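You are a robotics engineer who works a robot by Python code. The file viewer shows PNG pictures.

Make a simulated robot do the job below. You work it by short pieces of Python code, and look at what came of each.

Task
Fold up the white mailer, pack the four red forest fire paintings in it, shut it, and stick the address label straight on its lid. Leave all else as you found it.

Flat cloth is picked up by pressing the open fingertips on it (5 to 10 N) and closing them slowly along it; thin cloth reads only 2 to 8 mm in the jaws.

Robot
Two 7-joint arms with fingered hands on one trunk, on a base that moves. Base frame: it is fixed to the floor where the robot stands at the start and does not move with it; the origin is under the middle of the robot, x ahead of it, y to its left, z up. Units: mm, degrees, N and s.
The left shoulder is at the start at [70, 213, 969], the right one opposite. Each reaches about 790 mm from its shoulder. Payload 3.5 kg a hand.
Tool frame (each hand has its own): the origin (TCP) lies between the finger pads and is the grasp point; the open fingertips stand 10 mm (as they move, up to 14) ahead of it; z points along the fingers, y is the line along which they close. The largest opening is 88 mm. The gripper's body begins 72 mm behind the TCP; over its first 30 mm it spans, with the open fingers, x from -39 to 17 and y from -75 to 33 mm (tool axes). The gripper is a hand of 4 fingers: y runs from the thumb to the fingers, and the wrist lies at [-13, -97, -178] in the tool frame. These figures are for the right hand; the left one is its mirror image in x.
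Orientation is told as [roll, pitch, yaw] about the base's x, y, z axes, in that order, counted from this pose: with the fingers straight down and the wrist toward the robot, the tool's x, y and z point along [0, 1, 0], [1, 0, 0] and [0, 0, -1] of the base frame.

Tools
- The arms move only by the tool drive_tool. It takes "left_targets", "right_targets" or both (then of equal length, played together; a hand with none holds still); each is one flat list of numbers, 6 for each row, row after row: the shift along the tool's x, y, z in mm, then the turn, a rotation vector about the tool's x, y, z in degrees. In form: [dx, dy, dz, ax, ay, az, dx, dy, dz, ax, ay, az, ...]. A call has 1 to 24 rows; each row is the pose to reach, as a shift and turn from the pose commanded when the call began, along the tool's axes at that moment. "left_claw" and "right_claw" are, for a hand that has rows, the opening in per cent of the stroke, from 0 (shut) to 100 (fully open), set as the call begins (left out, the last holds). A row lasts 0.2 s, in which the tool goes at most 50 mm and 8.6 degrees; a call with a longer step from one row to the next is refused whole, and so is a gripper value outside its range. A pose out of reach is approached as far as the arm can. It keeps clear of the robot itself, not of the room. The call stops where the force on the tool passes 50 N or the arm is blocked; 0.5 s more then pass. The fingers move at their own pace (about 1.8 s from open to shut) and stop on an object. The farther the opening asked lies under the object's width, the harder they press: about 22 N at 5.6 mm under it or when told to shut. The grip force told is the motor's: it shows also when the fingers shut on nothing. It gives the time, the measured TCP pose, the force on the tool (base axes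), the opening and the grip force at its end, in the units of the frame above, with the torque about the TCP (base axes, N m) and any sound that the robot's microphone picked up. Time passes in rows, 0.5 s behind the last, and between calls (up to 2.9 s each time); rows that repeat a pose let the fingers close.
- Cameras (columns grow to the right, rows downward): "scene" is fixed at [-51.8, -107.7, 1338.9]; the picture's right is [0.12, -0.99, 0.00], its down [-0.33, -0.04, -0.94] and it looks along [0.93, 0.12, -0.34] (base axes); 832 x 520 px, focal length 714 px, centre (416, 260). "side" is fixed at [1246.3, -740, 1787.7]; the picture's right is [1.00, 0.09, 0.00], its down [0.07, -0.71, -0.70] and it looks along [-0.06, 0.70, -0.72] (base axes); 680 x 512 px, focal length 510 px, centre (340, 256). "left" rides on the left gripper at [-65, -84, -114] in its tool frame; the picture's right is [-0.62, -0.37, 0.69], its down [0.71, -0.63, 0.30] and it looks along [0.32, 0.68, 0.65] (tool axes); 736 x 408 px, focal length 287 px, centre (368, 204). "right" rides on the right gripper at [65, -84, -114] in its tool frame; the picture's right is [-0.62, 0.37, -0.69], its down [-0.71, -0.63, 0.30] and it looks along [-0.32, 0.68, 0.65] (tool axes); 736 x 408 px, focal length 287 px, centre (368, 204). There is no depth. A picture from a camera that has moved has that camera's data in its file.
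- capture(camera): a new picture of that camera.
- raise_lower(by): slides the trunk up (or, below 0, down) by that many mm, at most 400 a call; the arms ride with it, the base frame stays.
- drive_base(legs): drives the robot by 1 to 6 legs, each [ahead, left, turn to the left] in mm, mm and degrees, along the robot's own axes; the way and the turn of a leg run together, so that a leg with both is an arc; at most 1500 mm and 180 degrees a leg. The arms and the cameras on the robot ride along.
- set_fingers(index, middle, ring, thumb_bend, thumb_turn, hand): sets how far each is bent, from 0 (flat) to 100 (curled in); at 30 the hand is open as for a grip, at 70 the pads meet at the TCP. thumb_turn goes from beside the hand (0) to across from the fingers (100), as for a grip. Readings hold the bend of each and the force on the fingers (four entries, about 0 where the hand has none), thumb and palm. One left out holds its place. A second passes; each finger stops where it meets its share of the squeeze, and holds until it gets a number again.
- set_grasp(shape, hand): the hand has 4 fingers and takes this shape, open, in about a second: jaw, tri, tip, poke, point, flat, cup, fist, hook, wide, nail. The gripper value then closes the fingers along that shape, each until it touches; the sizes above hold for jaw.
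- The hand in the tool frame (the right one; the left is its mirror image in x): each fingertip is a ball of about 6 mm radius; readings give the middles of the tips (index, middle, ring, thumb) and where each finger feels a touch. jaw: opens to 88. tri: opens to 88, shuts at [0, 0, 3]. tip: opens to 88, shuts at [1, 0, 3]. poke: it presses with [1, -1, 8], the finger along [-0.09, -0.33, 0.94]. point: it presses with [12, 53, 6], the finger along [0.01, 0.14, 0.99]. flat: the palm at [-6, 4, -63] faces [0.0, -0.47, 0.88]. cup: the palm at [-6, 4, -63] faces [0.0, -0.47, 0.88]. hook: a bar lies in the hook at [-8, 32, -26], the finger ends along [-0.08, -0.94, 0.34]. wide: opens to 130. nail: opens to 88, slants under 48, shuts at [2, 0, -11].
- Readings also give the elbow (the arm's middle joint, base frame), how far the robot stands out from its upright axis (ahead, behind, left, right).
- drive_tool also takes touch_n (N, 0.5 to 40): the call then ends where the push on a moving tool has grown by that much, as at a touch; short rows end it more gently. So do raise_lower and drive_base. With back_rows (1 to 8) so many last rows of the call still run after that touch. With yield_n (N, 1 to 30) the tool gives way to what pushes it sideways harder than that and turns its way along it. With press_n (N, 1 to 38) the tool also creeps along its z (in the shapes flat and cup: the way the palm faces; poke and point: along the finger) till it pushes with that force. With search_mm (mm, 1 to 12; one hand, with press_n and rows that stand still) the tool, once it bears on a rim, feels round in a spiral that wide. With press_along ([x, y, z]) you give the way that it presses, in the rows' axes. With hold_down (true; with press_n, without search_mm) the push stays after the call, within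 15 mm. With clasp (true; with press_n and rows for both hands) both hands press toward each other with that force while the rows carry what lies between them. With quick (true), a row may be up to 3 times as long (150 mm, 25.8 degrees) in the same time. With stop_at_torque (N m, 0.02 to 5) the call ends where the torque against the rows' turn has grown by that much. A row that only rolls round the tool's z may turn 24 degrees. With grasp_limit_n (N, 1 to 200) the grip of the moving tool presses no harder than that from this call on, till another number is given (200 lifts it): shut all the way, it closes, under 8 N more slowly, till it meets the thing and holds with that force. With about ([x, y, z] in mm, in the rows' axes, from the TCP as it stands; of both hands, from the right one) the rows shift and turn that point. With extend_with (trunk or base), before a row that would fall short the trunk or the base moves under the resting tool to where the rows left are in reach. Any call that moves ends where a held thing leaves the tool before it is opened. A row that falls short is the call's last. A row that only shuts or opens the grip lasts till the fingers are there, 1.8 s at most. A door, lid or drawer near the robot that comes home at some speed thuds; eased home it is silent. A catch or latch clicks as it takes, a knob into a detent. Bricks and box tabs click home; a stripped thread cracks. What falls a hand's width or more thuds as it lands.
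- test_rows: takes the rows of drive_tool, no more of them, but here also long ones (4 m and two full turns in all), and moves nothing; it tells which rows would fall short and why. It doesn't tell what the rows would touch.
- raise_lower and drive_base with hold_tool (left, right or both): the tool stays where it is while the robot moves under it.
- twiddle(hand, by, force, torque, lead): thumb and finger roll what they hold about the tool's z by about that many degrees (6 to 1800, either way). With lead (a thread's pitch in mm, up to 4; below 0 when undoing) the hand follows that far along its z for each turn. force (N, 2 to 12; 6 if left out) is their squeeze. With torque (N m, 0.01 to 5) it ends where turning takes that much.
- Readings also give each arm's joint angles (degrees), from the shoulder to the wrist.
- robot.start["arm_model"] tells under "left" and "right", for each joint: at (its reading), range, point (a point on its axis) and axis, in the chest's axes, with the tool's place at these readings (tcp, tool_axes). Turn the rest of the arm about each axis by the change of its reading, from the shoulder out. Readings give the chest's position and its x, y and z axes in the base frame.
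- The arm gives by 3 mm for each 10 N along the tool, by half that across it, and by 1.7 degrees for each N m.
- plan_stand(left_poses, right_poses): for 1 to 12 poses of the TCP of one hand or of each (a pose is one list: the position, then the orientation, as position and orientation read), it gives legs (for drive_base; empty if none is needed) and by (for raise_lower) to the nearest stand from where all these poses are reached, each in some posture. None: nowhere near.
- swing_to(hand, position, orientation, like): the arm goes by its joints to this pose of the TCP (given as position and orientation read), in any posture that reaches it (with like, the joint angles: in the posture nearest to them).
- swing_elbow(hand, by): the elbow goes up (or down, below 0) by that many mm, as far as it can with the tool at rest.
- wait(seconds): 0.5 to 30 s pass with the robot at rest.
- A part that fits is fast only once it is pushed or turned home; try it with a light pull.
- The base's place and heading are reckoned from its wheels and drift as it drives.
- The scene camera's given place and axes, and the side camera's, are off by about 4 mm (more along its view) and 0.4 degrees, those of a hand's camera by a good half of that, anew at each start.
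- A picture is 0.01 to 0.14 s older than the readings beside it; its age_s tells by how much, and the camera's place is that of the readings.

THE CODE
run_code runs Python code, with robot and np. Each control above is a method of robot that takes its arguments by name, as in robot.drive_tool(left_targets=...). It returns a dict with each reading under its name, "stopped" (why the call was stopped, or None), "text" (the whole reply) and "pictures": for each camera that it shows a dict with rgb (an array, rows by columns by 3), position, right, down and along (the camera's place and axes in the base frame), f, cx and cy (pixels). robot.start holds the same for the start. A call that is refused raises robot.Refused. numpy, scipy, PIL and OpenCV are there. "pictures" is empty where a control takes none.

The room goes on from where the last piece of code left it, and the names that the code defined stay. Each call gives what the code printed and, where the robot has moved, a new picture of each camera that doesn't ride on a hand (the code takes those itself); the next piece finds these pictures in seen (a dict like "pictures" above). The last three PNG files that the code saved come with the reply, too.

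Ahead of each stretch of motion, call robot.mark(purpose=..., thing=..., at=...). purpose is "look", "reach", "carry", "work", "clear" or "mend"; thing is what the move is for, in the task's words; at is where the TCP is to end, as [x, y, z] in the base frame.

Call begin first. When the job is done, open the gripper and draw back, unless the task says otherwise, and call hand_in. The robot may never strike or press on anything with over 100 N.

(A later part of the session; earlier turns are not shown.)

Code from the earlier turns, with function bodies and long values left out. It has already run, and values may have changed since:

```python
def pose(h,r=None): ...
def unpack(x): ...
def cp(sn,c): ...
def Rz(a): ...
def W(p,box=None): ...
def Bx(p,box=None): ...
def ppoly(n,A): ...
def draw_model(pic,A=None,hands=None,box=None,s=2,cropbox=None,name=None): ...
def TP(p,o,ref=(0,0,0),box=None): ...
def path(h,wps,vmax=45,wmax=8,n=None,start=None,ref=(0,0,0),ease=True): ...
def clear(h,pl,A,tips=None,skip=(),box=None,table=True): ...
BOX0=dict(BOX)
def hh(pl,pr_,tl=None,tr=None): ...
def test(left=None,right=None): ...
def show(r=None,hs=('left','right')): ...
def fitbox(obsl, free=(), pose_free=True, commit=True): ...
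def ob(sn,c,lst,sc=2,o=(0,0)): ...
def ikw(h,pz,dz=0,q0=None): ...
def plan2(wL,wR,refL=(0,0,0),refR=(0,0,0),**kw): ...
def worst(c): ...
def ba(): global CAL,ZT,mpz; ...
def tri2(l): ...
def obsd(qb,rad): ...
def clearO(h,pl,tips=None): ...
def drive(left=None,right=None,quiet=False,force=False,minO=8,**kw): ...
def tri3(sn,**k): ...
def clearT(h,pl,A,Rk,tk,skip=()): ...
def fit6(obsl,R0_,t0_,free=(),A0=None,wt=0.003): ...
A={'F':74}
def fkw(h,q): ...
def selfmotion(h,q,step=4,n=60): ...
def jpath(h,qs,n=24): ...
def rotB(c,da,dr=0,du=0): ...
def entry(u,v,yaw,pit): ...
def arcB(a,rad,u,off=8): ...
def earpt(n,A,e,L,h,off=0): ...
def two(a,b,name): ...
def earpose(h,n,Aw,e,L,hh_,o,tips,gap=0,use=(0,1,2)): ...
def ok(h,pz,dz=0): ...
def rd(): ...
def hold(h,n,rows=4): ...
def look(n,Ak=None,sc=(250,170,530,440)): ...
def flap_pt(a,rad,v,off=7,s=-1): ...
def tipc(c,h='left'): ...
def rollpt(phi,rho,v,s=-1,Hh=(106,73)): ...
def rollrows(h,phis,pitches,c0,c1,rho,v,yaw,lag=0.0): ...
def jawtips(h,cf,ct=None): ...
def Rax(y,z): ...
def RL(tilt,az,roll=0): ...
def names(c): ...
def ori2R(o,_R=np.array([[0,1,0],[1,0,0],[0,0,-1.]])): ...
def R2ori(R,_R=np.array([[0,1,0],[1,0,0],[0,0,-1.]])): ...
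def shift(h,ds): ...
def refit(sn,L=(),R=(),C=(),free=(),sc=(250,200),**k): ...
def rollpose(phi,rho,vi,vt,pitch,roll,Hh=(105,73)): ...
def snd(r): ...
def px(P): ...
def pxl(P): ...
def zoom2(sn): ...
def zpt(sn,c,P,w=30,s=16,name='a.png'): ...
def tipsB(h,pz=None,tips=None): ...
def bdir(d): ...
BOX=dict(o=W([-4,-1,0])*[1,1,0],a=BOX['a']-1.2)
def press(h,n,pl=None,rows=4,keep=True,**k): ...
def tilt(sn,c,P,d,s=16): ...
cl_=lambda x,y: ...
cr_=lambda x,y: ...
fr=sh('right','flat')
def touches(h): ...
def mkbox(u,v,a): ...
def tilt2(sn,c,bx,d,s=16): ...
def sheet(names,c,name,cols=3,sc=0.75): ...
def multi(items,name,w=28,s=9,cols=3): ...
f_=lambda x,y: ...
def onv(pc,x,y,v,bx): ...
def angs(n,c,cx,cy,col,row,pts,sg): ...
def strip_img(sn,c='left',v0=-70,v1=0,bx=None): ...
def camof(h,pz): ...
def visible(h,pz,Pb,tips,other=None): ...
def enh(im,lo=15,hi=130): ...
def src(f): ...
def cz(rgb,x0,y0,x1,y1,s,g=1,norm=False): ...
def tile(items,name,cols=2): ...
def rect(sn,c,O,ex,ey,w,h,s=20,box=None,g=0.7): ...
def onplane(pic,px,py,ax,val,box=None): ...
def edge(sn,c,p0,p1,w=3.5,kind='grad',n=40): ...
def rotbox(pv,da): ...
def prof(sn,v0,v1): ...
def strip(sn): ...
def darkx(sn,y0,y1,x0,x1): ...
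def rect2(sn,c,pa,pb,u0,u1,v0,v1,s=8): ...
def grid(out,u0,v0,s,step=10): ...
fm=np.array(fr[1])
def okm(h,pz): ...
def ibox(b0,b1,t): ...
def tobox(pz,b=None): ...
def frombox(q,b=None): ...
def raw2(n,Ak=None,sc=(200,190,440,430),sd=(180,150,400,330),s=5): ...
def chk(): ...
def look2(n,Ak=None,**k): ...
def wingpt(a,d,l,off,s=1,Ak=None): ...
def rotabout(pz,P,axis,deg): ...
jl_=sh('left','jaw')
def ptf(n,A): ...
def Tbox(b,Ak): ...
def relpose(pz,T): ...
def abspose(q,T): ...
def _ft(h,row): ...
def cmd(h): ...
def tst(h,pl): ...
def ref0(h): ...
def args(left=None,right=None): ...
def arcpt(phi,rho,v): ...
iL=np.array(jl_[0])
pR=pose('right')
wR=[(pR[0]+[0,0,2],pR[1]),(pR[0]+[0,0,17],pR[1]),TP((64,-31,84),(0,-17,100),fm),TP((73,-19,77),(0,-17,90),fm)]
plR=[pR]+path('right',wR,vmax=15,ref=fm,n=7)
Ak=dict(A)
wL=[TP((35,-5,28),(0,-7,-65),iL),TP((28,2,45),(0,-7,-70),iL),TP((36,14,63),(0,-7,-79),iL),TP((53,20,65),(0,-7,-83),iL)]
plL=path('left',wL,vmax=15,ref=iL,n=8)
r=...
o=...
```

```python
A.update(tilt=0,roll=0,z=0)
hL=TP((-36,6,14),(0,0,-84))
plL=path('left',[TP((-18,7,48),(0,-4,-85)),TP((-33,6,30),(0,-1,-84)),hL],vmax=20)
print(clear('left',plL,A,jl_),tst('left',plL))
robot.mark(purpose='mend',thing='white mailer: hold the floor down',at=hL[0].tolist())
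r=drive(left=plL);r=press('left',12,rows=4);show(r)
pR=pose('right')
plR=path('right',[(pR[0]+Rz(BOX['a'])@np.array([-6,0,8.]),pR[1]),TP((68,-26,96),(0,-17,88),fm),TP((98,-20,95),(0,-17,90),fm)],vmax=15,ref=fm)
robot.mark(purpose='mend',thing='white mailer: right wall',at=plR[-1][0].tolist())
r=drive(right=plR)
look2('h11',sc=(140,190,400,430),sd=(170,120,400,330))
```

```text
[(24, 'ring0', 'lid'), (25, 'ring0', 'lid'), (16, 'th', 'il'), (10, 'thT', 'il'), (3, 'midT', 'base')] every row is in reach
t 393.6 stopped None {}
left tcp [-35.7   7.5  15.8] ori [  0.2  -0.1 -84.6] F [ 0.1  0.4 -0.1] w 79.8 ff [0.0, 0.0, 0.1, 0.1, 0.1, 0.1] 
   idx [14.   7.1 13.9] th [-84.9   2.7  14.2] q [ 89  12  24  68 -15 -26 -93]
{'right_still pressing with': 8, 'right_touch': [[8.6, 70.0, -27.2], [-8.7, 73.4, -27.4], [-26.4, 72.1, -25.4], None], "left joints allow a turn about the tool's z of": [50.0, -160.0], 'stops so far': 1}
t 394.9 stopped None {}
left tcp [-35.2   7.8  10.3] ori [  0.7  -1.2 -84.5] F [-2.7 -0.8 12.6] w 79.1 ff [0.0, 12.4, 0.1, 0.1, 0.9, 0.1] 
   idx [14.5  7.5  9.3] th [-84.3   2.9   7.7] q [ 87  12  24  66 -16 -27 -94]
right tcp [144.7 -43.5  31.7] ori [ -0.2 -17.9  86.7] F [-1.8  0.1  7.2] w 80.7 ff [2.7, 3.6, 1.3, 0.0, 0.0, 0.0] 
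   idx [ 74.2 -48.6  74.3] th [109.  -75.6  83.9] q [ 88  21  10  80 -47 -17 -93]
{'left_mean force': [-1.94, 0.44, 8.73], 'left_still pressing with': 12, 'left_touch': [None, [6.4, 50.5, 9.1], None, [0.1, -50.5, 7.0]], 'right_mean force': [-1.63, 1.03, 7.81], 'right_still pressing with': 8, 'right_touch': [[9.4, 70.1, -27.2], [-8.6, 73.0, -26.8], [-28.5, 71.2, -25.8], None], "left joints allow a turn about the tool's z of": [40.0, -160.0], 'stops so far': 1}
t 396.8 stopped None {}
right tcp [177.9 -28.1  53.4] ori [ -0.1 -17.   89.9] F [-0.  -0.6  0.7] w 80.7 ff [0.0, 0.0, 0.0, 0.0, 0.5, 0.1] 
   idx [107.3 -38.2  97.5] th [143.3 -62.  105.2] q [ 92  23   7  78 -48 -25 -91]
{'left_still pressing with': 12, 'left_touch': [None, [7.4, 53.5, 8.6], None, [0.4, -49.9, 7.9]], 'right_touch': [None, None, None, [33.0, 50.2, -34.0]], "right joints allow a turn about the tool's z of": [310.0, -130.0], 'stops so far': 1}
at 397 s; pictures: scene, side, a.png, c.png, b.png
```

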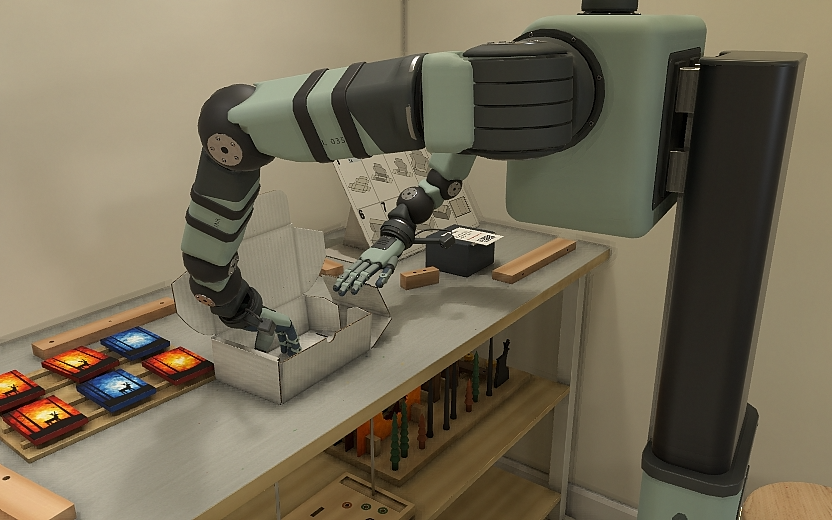

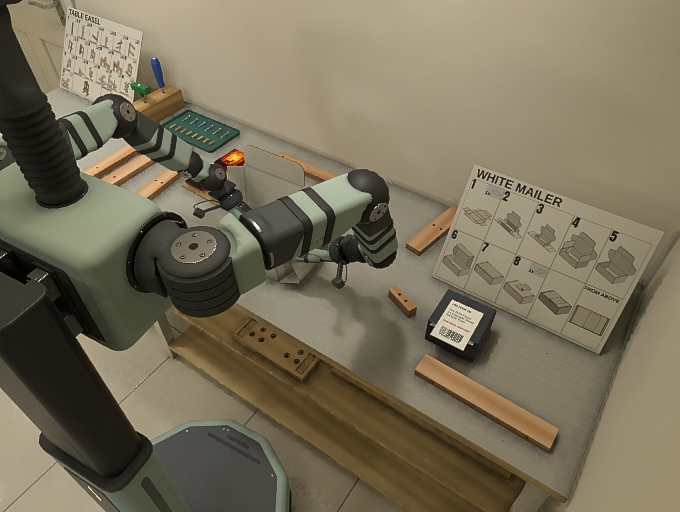

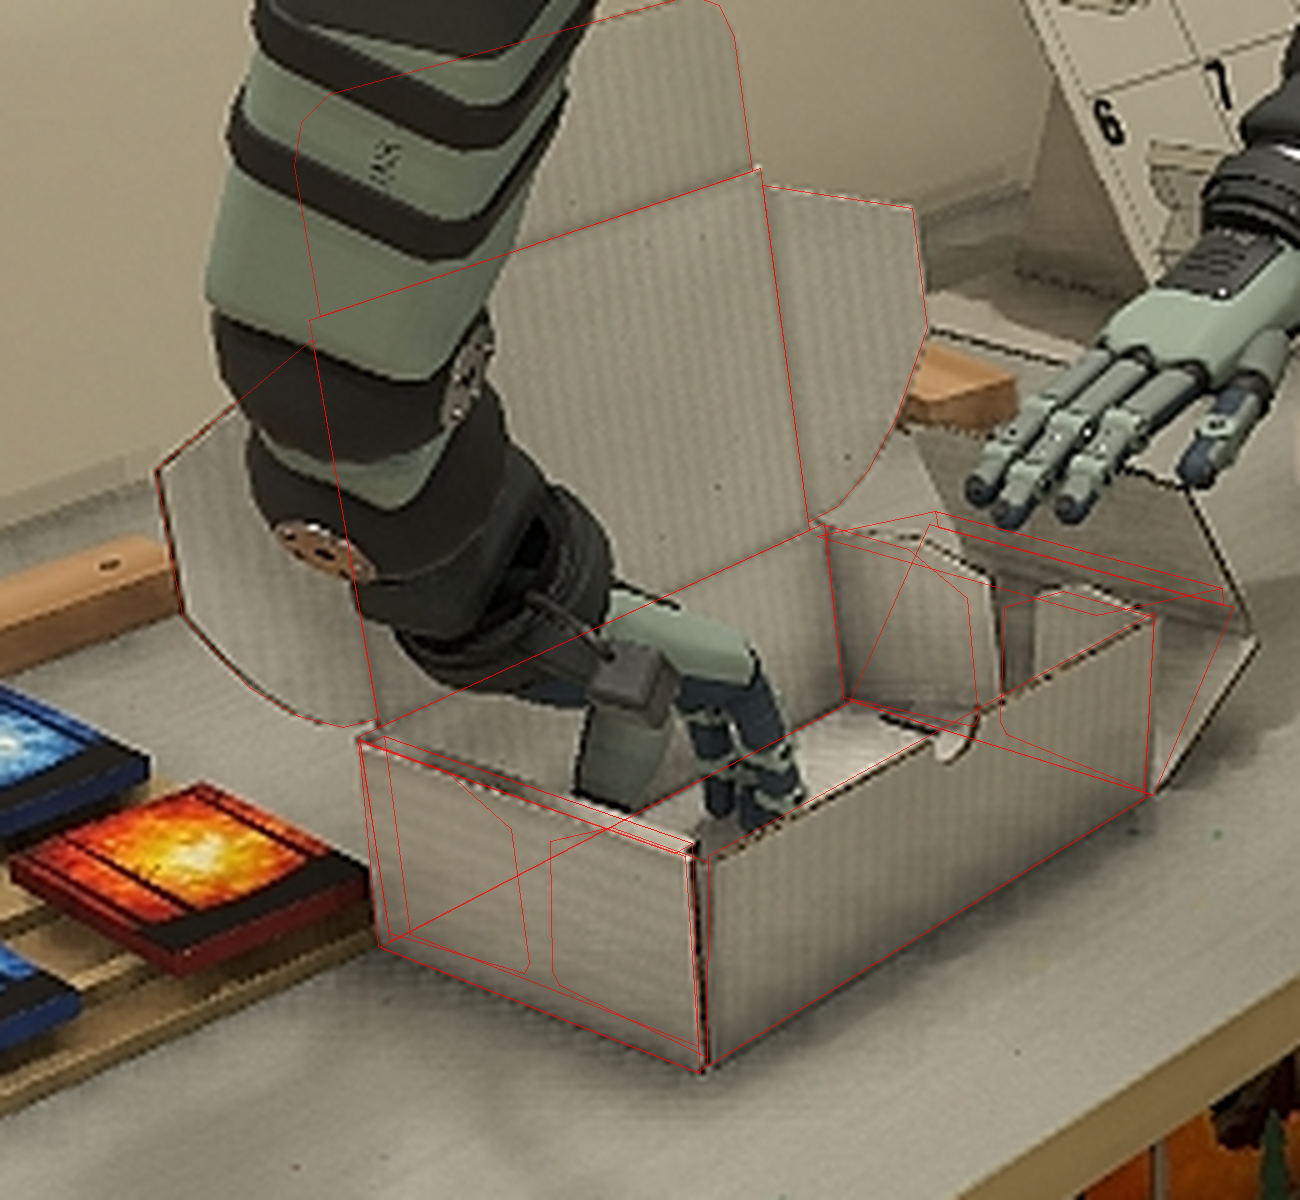

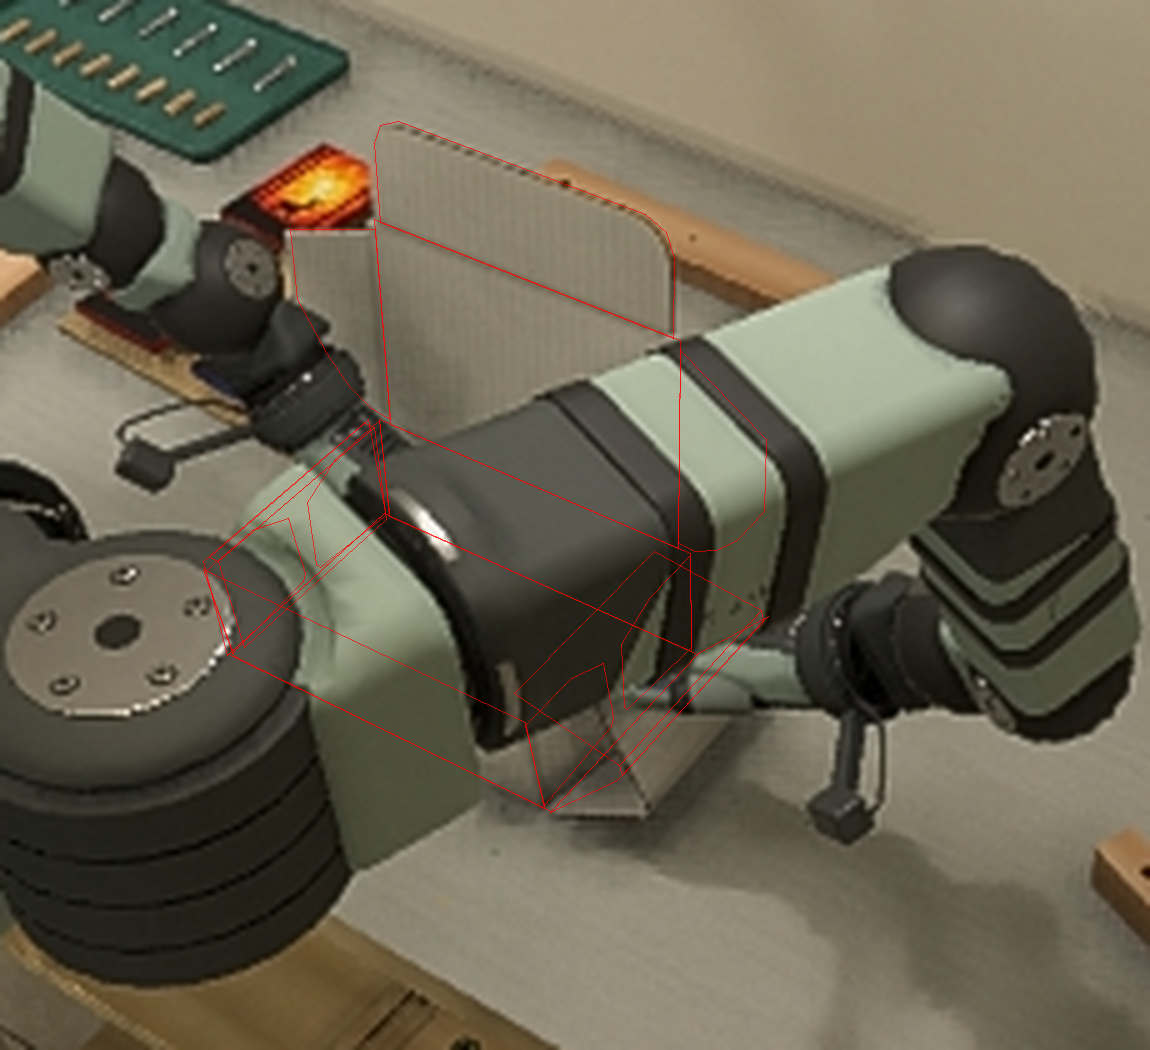

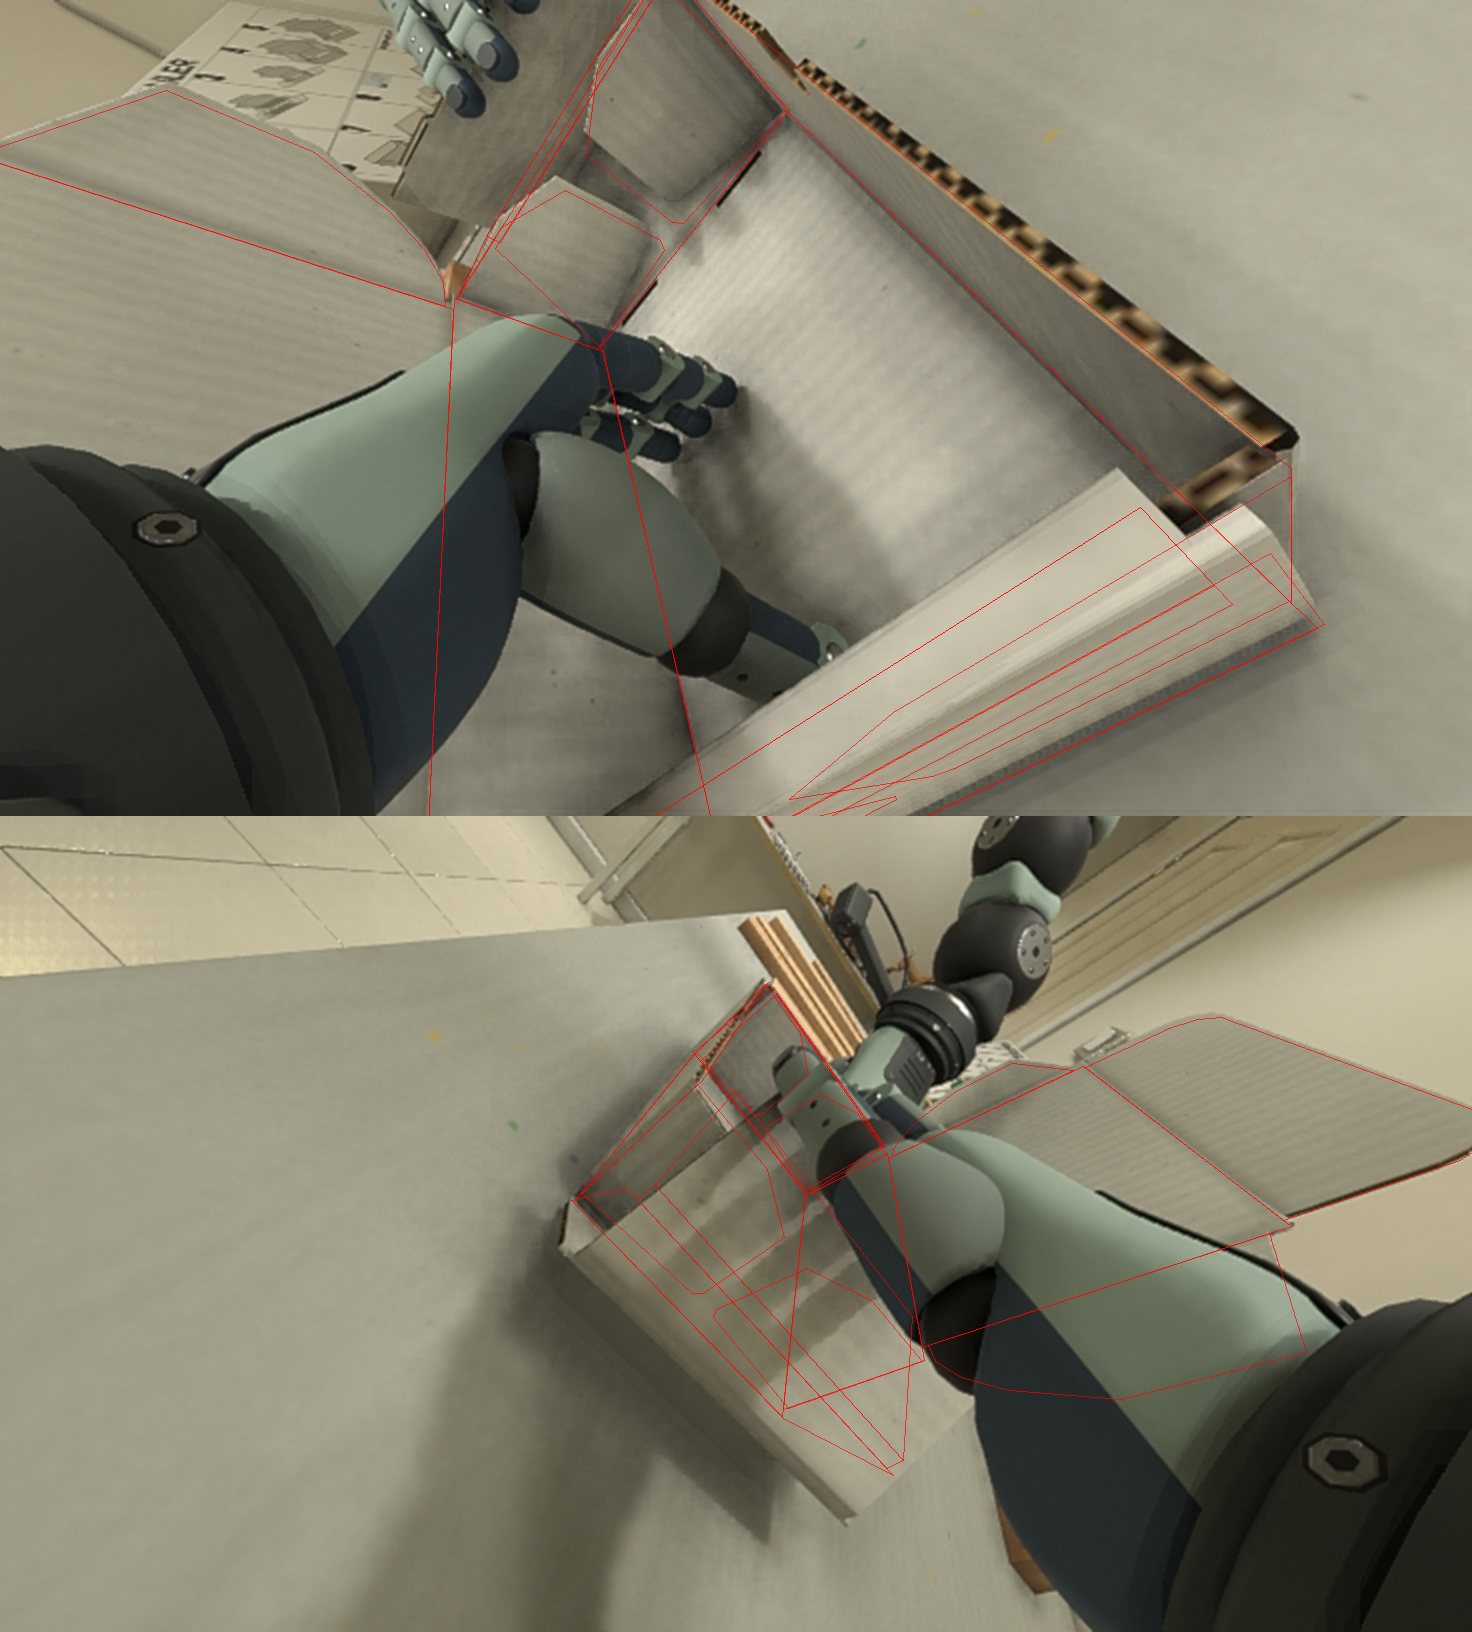

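```python
o=ob('h11','scene',[('or',179,-68,1257,642),('ir',252.3,-61,1186,487),('ir',252.3,61,903,425),('eBr',168,118,992,580),('eFr',168,-118,1037,592)],5,(140,190))
o+=ob('h11','side',[('or',179,-68,645,818)],5,(170,120))
o+=ob('h11','left',[('ir',252.3,61,394,195),('eBr',168,118,556,177),('eFr',168,-118,585,130)],2)
o+=ob('h11','right',[('or',179,-68,560,1242-816),('or',179,68,847,1523-816),('ir',185.6,-64,573,1250-816)],2)
A.update({'or':25,'tr':45,'ir':45,'eFr':78,'eBr':78})
fitbox(o,free=('or','tr','ir','eFr','eBr'),pose_free=False)
raw2('h11',A,sc=(240,230,420,400),sd=(230,180,400,330),s=7);two(draw_model(cp('h11','left'),A,s=2),draw_model(cp('h11','right'),A,s=2),'b.png');show()
print(tipsB('left'),tipsB('right'));print(ppoly('ir',A));print(ppoly('or',A));print(ppoly('eFr',A))
```

```text
box in BOX0 [-172.5   70.2    0. ] -1.16 {'or': np.float64(28.0), 'tr': np.float64(51.2), 'ir': np.float64(36.9), 'eFr': np.float64(72.8), 'eBr': np.float64(72.2)} res [ 0.3  0.1  0.9  0.4  2.2 -1.2  0.6  0.   1.2  0.1 -0.2 -0.2  0.1  1.2  0.7 -0.2 -0.   0.5  1.3  3.2  0.9  2.9  6.4  0.6]
t 396.8 stopped None {}
left tcp [-35.9   7.7   9.6] ori [  0.5  -1.1 -84.5] F [-4.3 -2.1 11.7] w 79.6 ff [0.0, 11.3, 0.0, 0.0, 0.8, 0.0] 
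   idx [13.8  7.3  8.6] th [-85.    2.8   7.1] q [ 87  12  24  66 -16 -27 -94]
right tcp [177.9 -28.1  53.4] ori [ -0.1 -17.   89.9] F [-0.  -0.6  0.7] w 80.7 ff [0.0, 0.0, 0.0, 0.0, 0.5, 0.1] 
   idx [107.3 -38.2  97.5] th [143.3 -62.  105.2] q [ 92  23   7  78 -48 -25 -91]
{'left_still pressing with': 12, 'left_touch': [None, [7.4, 53.5, 8.6], None, [0.4, -49.9, 7.9]], 'right_touch': [None, None, None, [33.0, 50.2, -34.0]], "right joints allow a turn about the tool's z of": [310.0, -130.0], 'stops so far': 1}
[[ 13.8   7.3   8.6]
 [ 13.3  21.4   7.7]
 [ 11.8  35.6  10.4]
 [-85.    2.8   7.1]] [[107.3 -38.2  97.5]
 [ 97.9 -19.2  95.8]
 [106.1  -1.3  96.4]
 [143.3 -62.  105.2]]
[[171.9 -64.   40.5]
 [142.6 -61.  100.4]
 [142.6  61.  100.4]
 [171.9  64.   40.5]]
[[109.  -68.    1. ]
 [170.8 -68.   33.8]
 [170.8  68.   33.8]
 [109.   68.    1. ]]
[[105.  -67.3   4. ]
 [122.8 -10.1   8.8]
 [123.7  -7.6  13.1]
 [123.7 -11.3  56.9]
 [116.3 -36.3  68.8]
 [105.  -72.7  68.8]]
at 397 s; pictures: a.png, c.png, b.png
```

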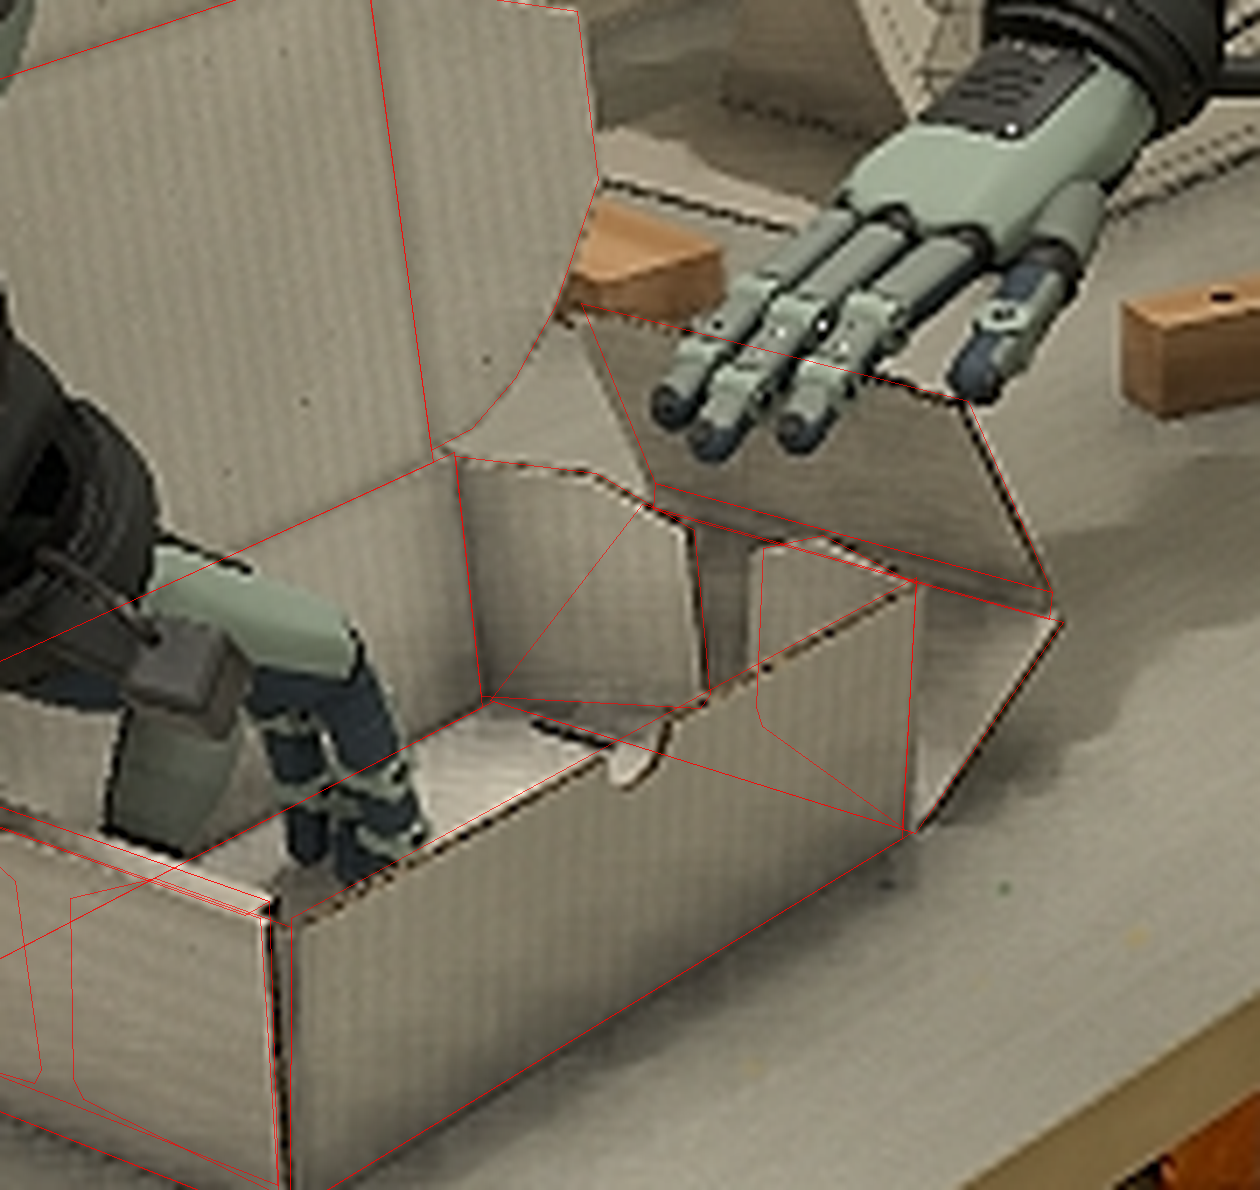

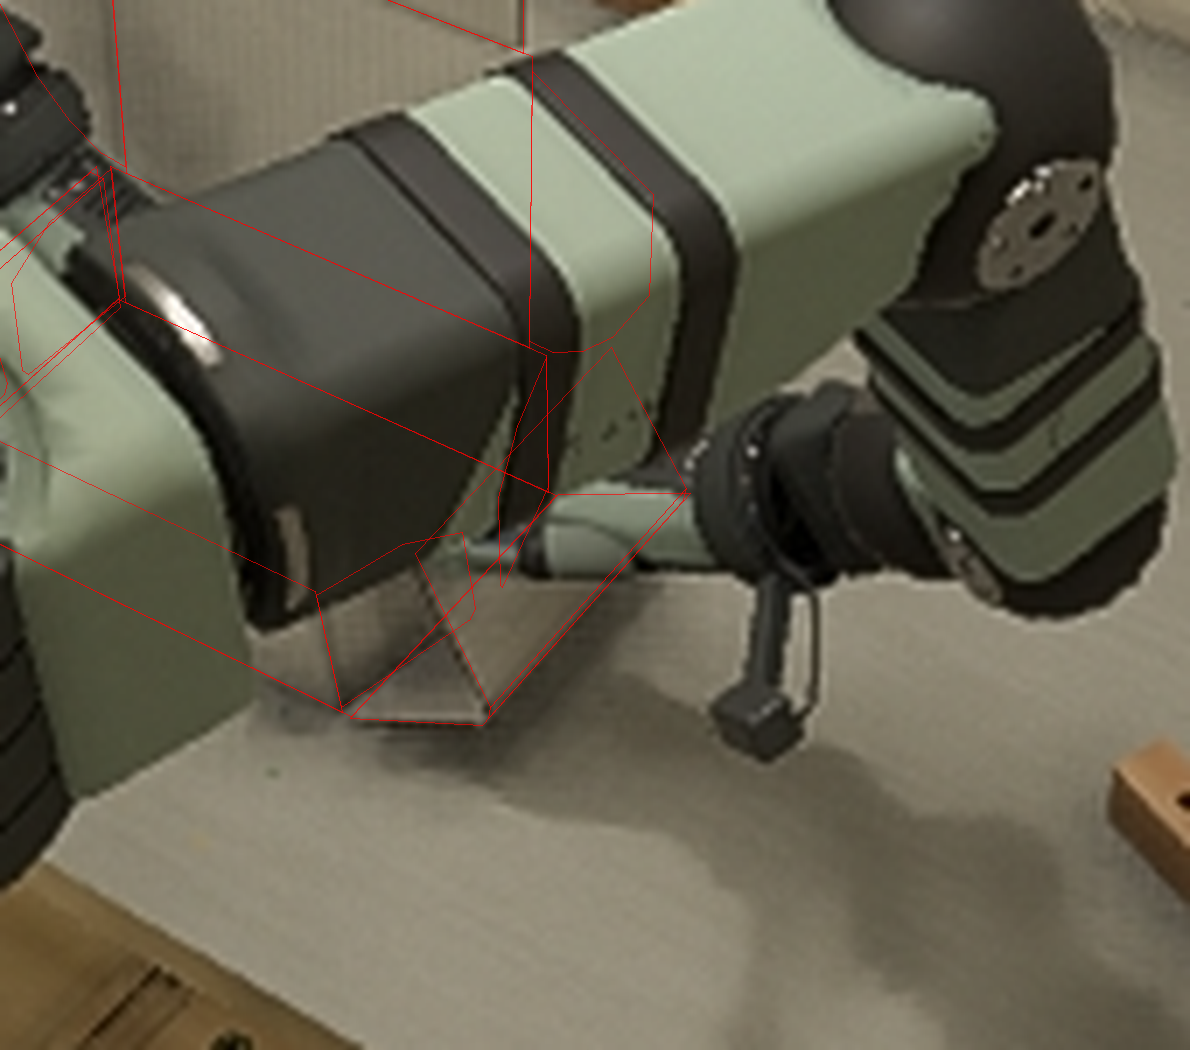

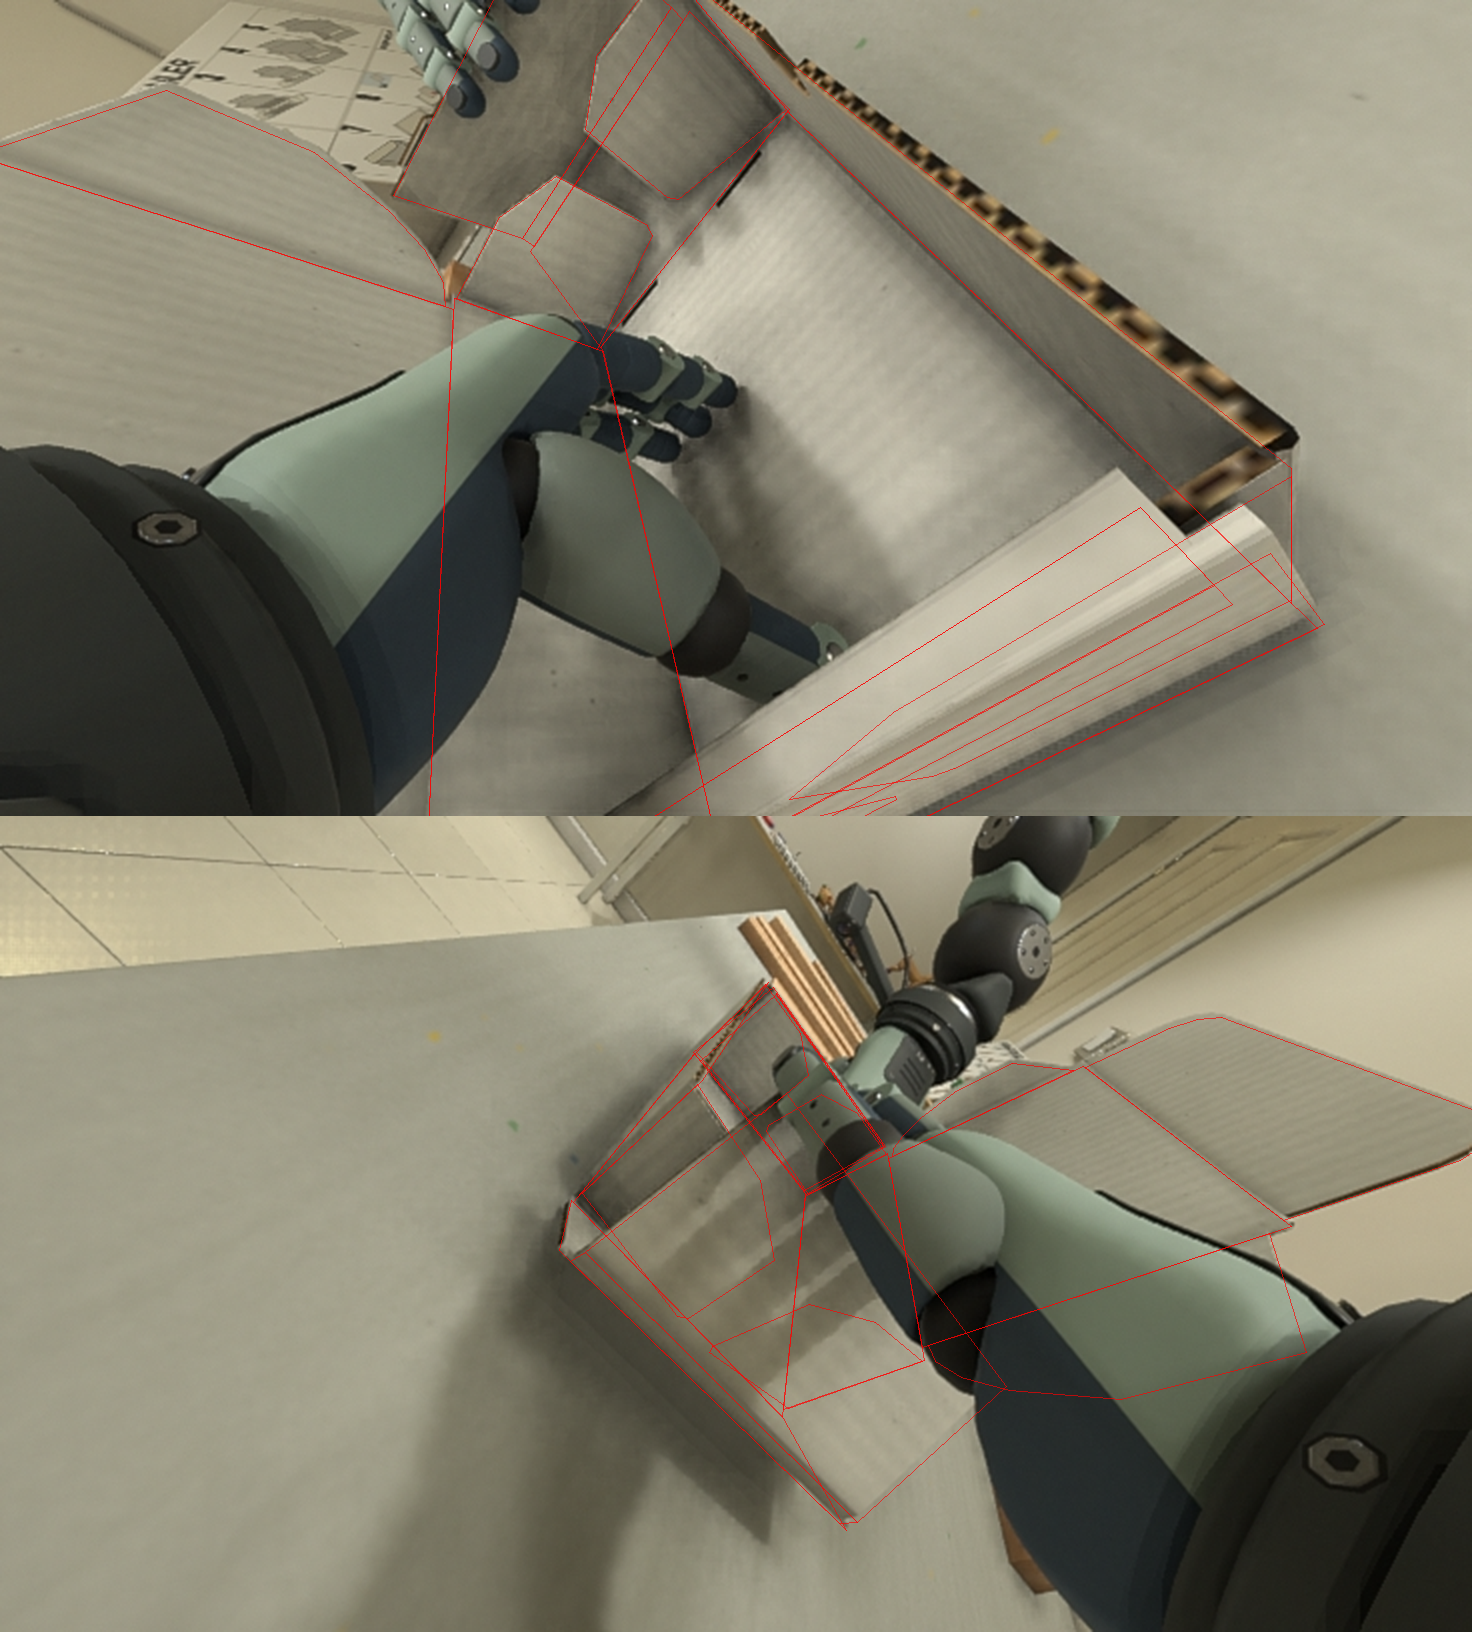

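```python
w=[TP((95,-19,115),(0,-17,90),fm),TP((100,-19,138),(0,-17,90),fm),TP((150,-17,140),(0,-17,90),fm),TP((185,-15,115),(0,-17,90),fm)]
plR=path('right',w,vmax=25,ref=fm);print(len(plR),min(clearO('right',plR)),ok('right',w[-1]))
robot.mark(purpose='mend',thing='white mailer: right wall',at=plR[-1][0].tolist())
r=drive(right=plR)
A.update({'or':45,'tr':42,'ir':40,'eFr':79,'eBr':79})
look2('h12',sc=(240,230,420,400),sd=(230,180,400,330),s=7)
```

```text
7 (107, 'ring0', 'block') ([94, 37, 10, 75, -44, -40, -97], 0, 40)
t 398.9 stopped None {}
right tcp [265.5 -25.2  74.1] ori [ -0.  -17.1  90. ] F [-0.4  0.3 -0.2] w 80.7 ff [0.1, 0.0, 0.0, 0.0, 0.1, 0.0] 
   idx [194.5 -35.2 116.9] th [231.7 -59.2 125.9] q [ 94  33   3  74 -54 -36 -91]
{'left_still pressing with': 12, 'left_touch': [None, [6.9, 53.7, 8.9], None, [-0.3, -49.6, 7.3]], "right joints allow a turn about the tool's z of": [310.0, -100.0], 'stops so far': 1}
at 399 s; pictures: scene, side, a.png, c.png, b.png
```

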